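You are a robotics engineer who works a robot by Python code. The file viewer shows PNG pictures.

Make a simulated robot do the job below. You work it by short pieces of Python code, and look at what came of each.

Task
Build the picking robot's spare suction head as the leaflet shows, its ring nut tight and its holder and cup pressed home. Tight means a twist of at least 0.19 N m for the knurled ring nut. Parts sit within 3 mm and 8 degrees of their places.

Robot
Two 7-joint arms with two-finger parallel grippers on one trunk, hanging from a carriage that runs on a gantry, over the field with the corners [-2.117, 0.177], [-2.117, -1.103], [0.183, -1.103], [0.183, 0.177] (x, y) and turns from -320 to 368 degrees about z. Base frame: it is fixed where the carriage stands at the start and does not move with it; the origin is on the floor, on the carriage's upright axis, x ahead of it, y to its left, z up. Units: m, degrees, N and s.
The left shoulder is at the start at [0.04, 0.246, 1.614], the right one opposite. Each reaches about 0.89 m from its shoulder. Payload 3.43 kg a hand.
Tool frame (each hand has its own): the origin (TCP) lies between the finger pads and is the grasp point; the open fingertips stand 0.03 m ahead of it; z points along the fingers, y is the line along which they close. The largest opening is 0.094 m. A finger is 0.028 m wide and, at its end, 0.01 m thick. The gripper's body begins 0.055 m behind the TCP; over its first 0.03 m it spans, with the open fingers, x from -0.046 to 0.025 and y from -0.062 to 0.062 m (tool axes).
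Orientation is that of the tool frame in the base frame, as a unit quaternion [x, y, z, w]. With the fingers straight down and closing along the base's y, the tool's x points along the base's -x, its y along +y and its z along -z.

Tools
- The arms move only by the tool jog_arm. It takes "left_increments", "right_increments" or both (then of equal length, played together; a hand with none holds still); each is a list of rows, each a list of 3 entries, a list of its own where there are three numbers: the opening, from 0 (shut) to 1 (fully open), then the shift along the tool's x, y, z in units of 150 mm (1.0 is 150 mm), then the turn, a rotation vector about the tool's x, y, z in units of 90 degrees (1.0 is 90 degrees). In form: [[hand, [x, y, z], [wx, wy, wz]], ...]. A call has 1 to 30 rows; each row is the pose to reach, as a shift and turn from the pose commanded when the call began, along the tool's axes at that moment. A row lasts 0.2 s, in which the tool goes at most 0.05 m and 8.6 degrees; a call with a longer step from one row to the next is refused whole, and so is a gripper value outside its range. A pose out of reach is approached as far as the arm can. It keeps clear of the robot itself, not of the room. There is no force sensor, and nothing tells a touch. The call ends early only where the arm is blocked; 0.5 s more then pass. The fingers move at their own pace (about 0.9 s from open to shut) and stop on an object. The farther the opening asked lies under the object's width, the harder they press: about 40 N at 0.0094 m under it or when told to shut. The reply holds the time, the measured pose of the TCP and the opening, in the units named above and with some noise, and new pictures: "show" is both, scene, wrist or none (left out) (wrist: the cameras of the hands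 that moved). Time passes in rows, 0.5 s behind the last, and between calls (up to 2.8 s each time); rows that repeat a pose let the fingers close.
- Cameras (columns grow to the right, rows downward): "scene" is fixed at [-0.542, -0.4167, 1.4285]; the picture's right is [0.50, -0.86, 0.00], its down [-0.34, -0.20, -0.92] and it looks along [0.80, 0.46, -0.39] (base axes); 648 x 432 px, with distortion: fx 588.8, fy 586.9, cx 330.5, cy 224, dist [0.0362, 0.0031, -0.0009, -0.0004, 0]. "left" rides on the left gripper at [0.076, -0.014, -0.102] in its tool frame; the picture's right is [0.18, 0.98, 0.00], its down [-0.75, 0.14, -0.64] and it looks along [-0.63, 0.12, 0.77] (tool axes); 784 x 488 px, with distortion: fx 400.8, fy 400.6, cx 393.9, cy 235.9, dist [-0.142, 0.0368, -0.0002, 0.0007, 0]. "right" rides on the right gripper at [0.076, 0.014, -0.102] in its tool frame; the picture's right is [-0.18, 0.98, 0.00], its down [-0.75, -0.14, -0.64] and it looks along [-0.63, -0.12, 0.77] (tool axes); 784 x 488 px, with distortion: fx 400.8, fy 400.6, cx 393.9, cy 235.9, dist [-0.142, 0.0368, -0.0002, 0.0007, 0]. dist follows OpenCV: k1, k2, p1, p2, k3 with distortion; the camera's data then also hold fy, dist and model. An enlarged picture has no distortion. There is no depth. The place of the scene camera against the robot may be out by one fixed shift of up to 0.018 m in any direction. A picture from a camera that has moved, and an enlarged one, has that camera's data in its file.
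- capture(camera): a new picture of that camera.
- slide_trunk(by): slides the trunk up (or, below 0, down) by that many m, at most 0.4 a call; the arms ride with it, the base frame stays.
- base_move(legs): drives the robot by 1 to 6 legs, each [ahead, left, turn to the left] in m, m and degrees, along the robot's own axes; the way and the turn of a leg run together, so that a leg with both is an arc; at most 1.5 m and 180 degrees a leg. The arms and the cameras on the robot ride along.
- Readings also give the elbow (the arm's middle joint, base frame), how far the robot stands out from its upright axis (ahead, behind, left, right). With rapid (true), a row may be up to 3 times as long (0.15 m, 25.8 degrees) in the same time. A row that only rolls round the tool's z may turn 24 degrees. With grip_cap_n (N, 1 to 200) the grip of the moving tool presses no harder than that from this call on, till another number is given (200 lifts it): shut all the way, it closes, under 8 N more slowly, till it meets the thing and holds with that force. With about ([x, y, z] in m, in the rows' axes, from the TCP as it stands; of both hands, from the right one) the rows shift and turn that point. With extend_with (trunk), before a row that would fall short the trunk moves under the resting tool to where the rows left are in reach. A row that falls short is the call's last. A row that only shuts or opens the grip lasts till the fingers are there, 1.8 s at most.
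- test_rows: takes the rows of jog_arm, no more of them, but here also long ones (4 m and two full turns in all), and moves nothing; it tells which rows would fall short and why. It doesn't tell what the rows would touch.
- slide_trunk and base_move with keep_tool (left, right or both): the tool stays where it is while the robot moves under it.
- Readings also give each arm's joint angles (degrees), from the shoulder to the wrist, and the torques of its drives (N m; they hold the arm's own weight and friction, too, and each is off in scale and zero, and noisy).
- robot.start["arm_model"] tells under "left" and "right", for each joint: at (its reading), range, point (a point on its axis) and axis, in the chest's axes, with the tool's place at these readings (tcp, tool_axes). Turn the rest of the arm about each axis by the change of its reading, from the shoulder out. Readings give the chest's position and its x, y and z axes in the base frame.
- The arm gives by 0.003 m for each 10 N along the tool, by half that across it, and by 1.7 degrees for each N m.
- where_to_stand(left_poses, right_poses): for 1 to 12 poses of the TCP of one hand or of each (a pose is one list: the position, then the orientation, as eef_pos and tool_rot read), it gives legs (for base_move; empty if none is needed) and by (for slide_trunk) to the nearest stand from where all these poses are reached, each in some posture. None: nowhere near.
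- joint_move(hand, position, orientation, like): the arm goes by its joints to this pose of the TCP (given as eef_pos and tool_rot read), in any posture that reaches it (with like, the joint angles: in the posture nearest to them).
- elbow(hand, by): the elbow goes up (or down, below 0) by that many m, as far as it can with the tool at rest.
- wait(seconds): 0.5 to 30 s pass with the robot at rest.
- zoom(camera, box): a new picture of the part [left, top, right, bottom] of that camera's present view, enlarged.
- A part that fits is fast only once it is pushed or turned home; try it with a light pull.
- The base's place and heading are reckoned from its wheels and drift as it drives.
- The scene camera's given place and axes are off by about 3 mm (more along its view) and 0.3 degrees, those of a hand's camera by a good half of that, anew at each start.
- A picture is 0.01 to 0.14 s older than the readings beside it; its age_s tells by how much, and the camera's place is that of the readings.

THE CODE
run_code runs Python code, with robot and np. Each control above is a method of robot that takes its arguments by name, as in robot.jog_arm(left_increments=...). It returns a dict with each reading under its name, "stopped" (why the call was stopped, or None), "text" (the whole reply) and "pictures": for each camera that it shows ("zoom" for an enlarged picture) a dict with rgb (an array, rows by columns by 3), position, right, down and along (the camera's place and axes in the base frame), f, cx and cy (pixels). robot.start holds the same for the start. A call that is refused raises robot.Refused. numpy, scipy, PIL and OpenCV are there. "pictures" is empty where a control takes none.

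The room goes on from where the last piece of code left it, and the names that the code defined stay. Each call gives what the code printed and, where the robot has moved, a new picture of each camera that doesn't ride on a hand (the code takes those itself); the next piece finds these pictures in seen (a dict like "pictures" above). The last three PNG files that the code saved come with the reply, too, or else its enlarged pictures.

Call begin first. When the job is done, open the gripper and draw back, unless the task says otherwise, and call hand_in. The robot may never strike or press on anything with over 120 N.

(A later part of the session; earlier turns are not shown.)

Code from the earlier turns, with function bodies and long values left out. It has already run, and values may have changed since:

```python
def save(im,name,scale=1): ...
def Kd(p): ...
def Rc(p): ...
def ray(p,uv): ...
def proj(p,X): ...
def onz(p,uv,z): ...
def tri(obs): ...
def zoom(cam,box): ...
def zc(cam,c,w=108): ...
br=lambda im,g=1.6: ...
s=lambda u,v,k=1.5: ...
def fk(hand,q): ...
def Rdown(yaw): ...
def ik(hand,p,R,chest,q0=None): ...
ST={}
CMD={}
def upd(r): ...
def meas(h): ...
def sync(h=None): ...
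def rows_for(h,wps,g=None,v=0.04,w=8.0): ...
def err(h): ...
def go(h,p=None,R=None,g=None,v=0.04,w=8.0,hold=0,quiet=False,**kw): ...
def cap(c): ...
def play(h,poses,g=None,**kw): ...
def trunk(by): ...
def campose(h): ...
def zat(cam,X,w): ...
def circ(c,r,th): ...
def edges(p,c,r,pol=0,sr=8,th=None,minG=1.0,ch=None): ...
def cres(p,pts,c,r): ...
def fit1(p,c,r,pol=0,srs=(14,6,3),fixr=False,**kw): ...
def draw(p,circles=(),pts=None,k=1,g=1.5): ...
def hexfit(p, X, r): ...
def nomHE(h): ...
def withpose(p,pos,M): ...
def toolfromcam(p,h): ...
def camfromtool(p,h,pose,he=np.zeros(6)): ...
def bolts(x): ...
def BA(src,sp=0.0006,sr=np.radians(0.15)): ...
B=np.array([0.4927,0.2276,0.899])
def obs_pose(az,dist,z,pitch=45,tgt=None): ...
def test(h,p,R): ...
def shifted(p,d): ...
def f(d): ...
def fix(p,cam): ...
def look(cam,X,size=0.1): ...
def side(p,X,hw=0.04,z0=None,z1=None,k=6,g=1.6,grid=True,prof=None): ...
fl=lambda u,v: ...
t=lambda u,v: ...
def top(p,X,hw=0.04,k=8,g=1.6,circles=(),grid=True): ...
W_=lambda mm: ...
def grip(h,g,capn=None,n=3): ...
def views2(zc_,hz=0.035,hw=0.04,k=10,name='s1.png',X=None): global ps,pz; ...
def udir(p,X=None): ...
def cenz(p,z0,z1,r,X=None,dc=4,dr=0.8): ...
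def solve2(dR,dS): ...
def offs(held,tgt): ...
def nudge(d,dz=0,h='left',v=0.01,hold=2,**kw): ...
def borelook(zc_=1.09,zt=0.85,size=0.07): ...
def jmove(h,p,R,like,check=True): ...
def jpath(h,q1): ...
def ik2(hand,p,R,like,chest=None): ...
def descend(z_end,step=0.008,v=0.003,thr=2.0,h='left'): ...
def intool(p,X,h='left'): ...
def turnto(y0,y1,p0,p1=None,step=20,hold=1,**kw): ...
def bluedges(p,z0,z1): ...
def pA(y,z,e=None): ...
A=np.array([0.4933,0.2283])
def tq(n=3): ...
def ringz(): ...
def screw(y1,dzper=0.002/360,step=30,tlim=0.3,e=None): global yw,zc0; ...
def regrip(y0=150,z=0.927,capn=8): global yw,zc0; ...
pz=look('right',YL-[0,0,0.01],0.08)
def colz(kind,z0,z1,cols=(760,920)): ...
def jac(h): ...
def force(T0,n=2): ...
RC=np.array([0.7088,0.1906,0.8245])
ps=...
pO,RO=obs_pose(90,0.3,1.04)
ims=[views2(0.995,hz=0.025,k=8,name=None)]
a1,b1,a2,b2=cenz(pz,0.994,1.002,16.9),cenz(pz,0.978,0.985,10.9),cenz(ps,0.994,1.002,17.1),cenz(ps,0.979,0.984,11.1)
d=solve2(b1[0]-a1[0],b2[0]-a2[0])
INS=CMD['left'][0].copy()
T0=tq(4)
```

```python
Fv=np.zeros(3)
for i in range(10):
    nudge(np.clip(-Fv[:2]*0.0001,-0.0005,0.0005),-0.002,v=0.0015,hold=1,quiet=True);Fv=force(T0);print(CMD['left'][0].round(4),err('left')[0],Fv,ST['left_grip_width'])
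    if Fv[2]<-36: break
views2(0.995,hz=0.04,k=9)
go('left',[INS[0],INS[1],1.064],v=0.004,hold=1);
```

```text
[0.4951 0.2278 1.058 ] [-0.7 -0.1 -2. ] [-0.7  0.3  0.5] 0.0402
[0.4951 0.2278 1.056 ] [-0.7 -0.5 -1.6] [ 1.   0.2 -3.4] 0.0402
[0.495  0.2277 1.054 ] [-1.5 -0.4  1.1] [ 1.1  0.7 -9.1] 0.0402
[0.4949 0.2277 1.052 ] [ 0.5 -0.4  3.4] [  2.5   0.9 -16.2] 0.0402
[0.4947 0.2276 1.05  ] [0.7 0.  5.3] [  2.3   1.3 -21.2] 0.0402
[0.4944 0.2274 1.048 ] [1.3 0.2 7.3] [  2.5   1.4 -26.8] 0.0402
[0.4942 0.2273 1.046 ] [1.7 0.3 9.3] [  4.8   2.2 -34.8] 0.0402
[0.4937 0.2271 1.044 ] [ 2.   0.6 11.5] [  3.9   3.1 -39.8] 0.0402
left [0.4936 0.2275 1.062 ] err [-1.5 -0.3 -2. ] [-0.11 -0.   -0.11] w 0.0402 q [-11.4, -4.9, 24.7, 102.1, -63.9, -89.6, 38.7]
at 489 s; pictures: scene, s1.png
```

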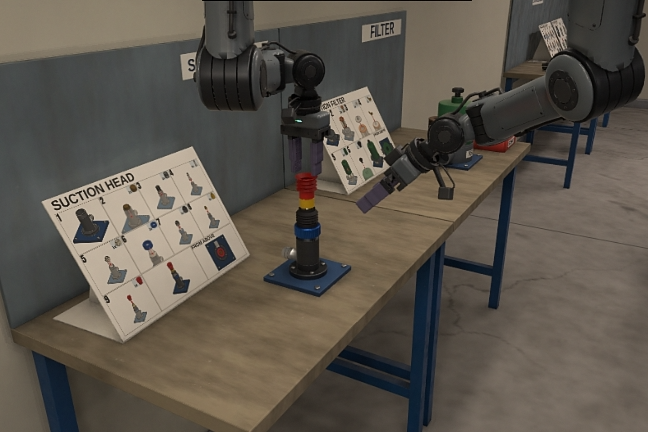

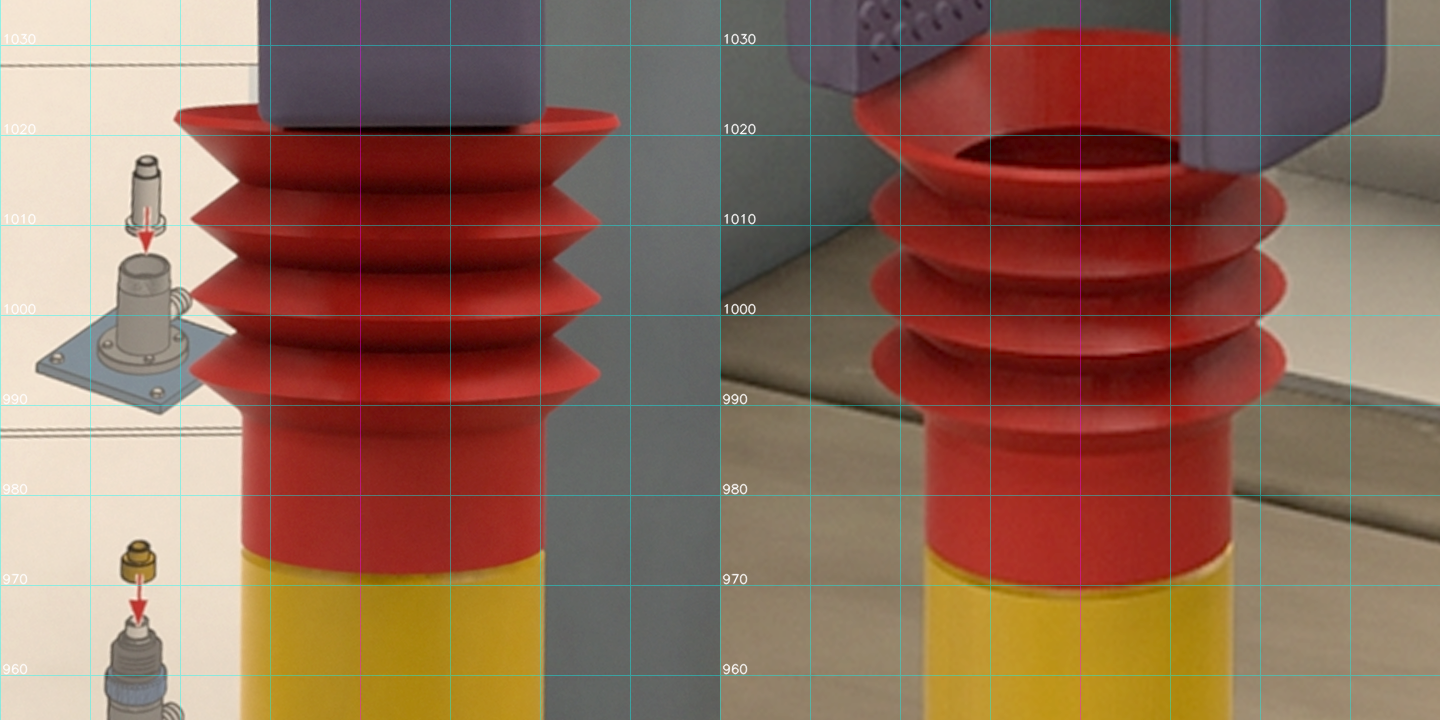

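```python
grip('left',W_(70),n=5)
go('left',[INS[0],INS[1],1.033],v=0.008,hold=2)
grip('left',0,15,n=7)
T0=tq(4);print(colz('r',0.96,1.03));ims=[views2(0.965,hz=0.02,k=10,name=None)]
for i in range(3):
    nudge([0,0],0.0011,v=0.0012,hold=1,quiet=True);Fv=force(T0,3);print(CMD['left'][0][2].round(4),err('left')[0],colz('r',0.96,1.03),Fv)
    if Fv[2]>5:break
ims.append(views2(0.965,hz=0.02,k=10,name=None));save(np.vstack(ims),'s1.png')
```

```text
width 0.0703 err [-2.1 -0.1 -3.2] [-0.11 -0.   -0.11]
left [0.4928 0.2274 1.0308] err [-2.3 -0.4 -2.2] [-0.11 -0.   -0.11] w 0.0703 q [-13.0, 4.9, 14.9, 96.5, -59.0, -80.6, 45.0]
width 0.0485 err [-2.1 -0.2 -2. ] [-0.11 -0.   -0.11]
(994.05, 971.45)
1.0341 [-1.4 -0.1 -1.7] (995.1, 972.45) [-0.  -0.3  1.8]
1.0352 [-1.5 -0.2 -2.7] (995.25, 972.65) [-2.7 -0.2  6.5]
at 500 s; pictures: scene, s1.png
```

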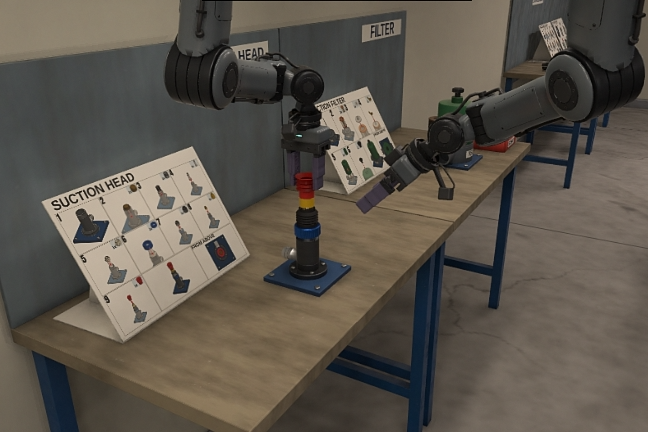

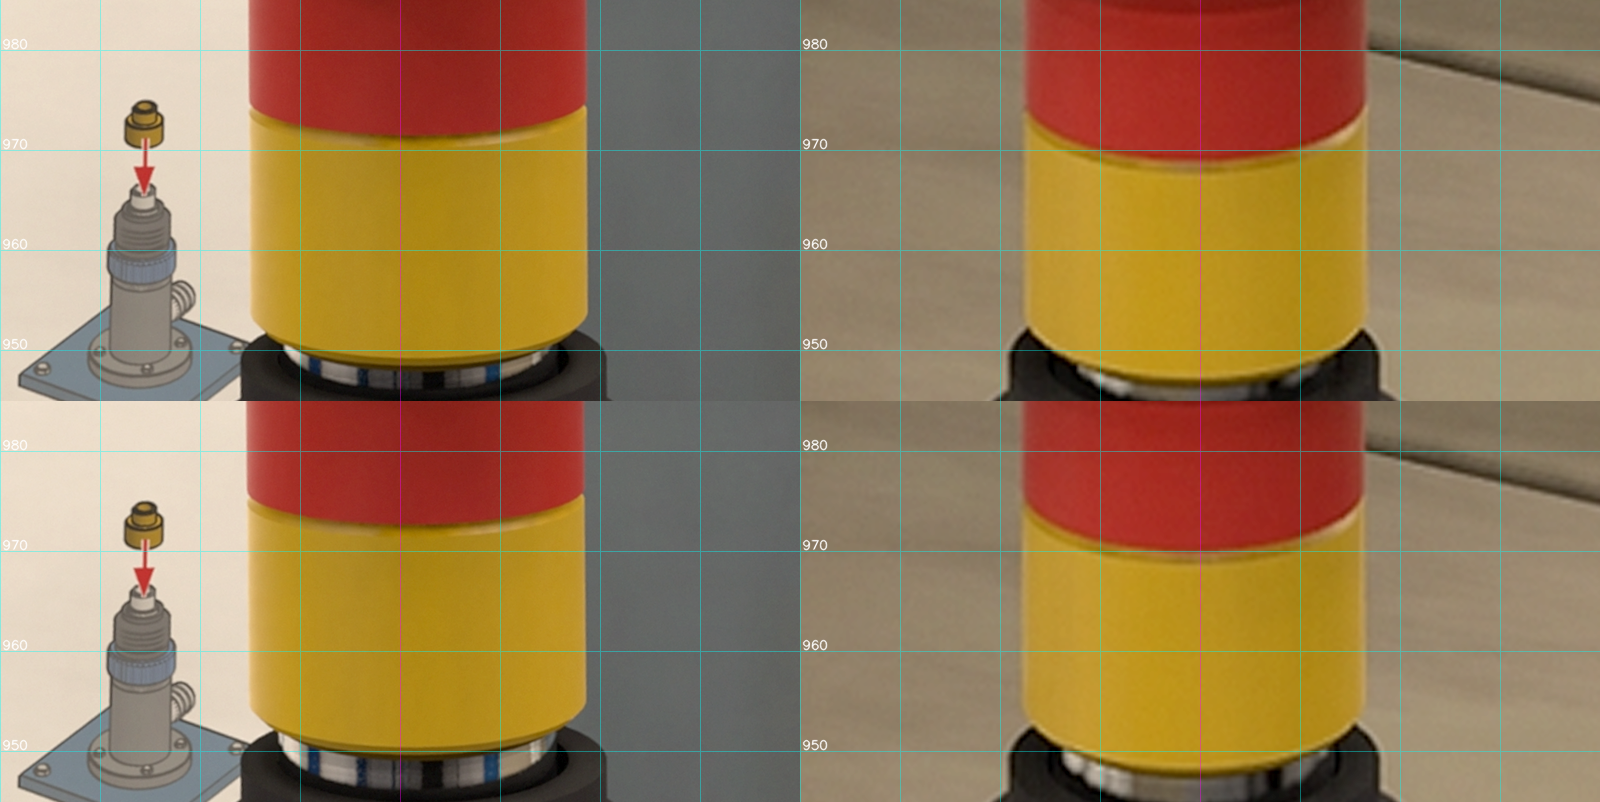

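```python
go('left',[INS[0],INS[1],1.0328],v=0.0015,hold=1)
grip('left',W_(80),n=5)
go('left',[INS[0],INS[1],1.085],v=0.015)
go('left',[0.62,0.2,1.12],0,g=1.0,v=0.025)
pz=look('right',[B[0],B[1],0.93],0.24);ps=look('scene',[B[0],B[1],0.91],0.28)
save(np.hstack([side(pz,B,0.06,0.82,1.04,k=5),side(ps,B,0.06,0.82,1.04,k=5)]),'s1.png')
go('right',pO+[0,-0.2,0.05],RO)
print(ST['left_grip_width'],ST['right_grip_width'])
save(br(zc('scene',(290,255),320)['rgb'],1.4),'s2.png',1.6)
```

```text
left [0.4948 0.2276 1.0311] err [-0.3 -0.2 -1.7] [-0.23 -0.11 -0.23] w 0.0485 q [-12.9, 4.9, 15.0, 96.5, -59.0, -80.5, 44.7]
width 0.0794 err [-0.3 -0.2 -1.7] [-0.23 -0.11 -0.23]
left [0.4938 0.2281 1.0819] err [-1.3  0.3 -3.1] [-0.23 -0.23 -0.23] w 0.0794 q [-8.9, -11.2, 31.2, 105.2, -68.5, -94.9, 35.5]
left [0.6174 0.199  1.1171] err [-2.6 -1.  -2.9] [-0.11 -0.11  0.11] w 0.0937 q [8.4, -7.6, 23.1, 91.1, -59.4, -101.8, 36.9]
right [ 0.4912 -0.1473  1.071 ] err [-0.1 -1.5 -0.6] [-0.17  0.12 -0.1 ] w 0.094 q [8.0, 31.7, -38.3, 90.9, -62.7, -13.0, 4.1]
0.0937 0.094
at 508 s; pictures: scene, s1.png, s2.png
```

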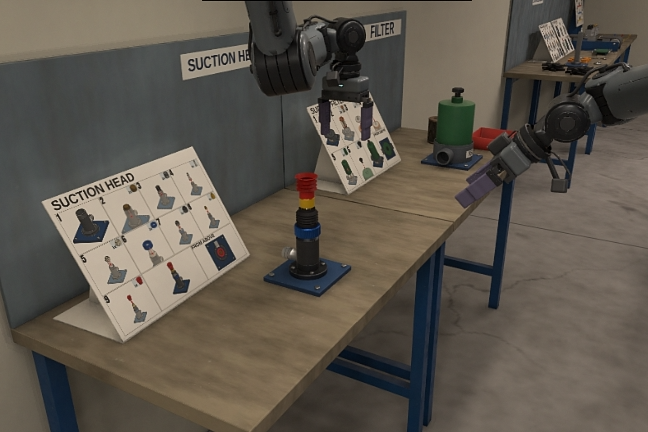

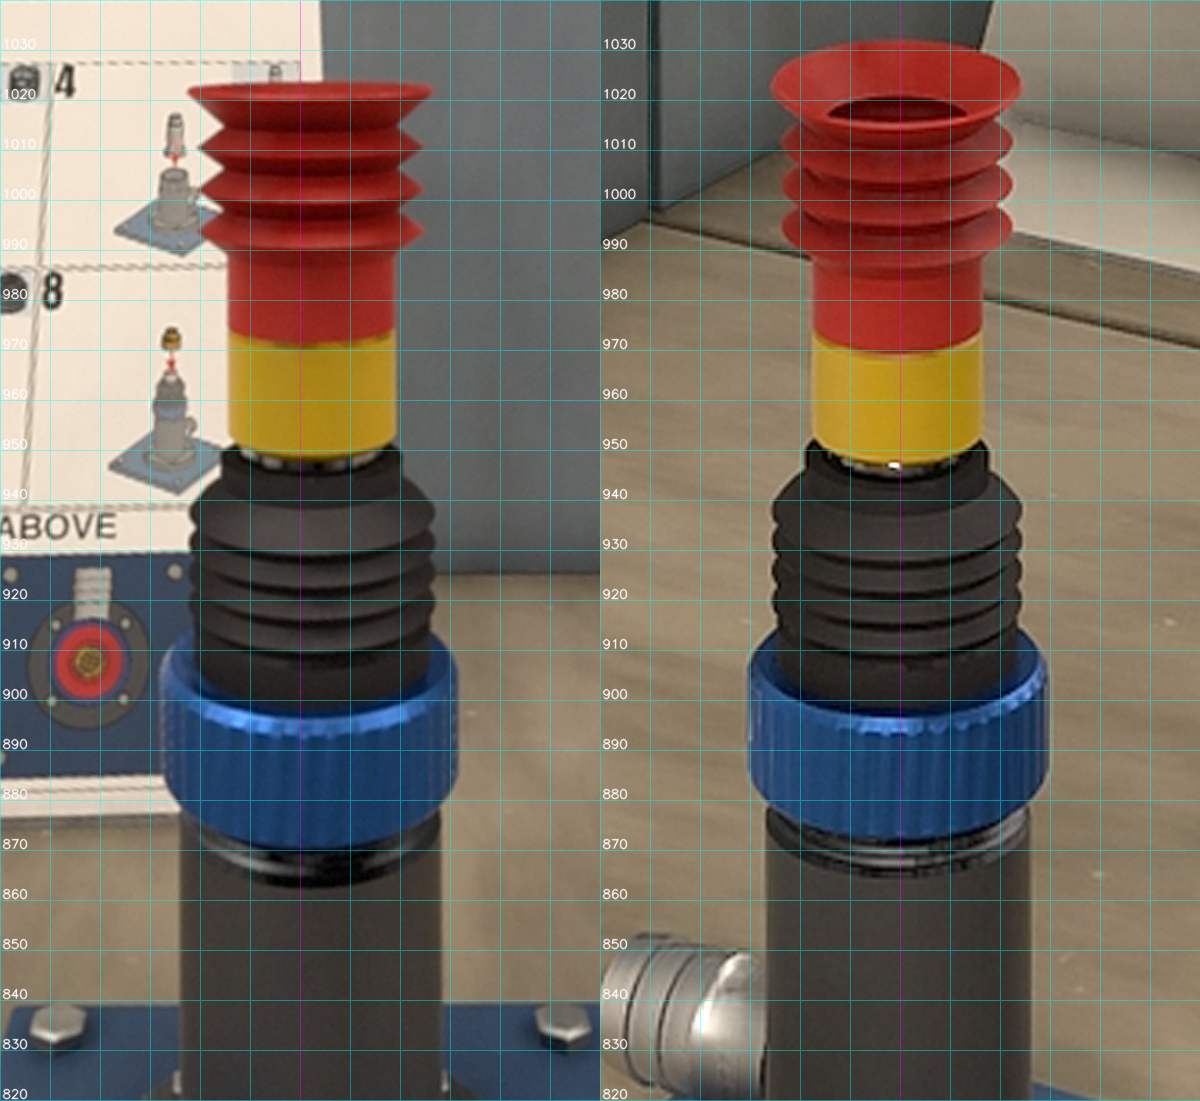

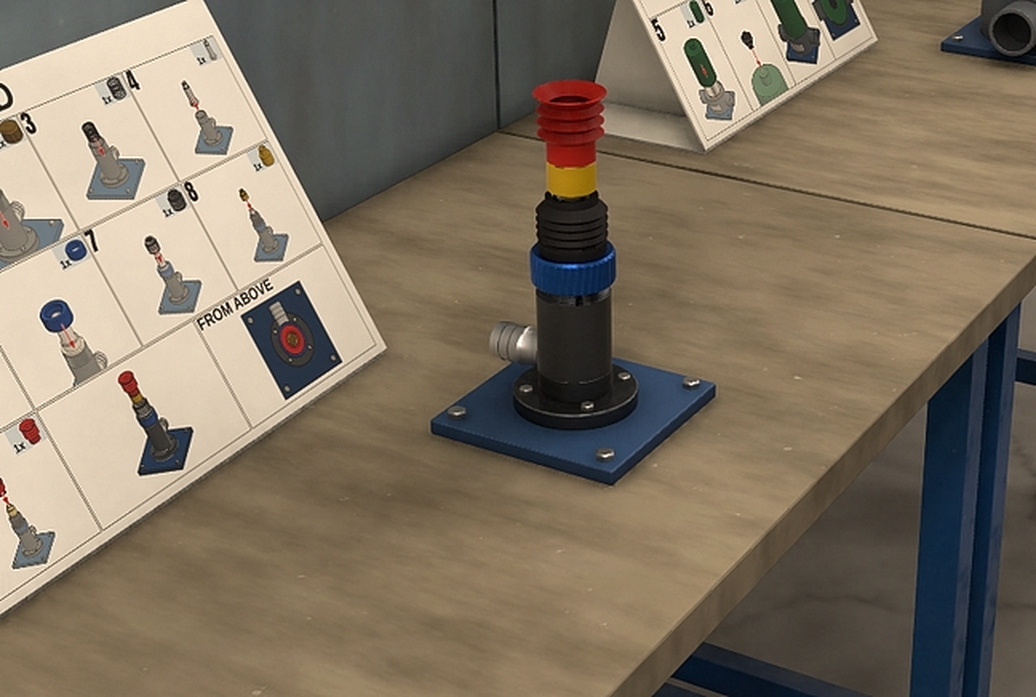

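Request:
hand_in()

```text
Handed in.
```

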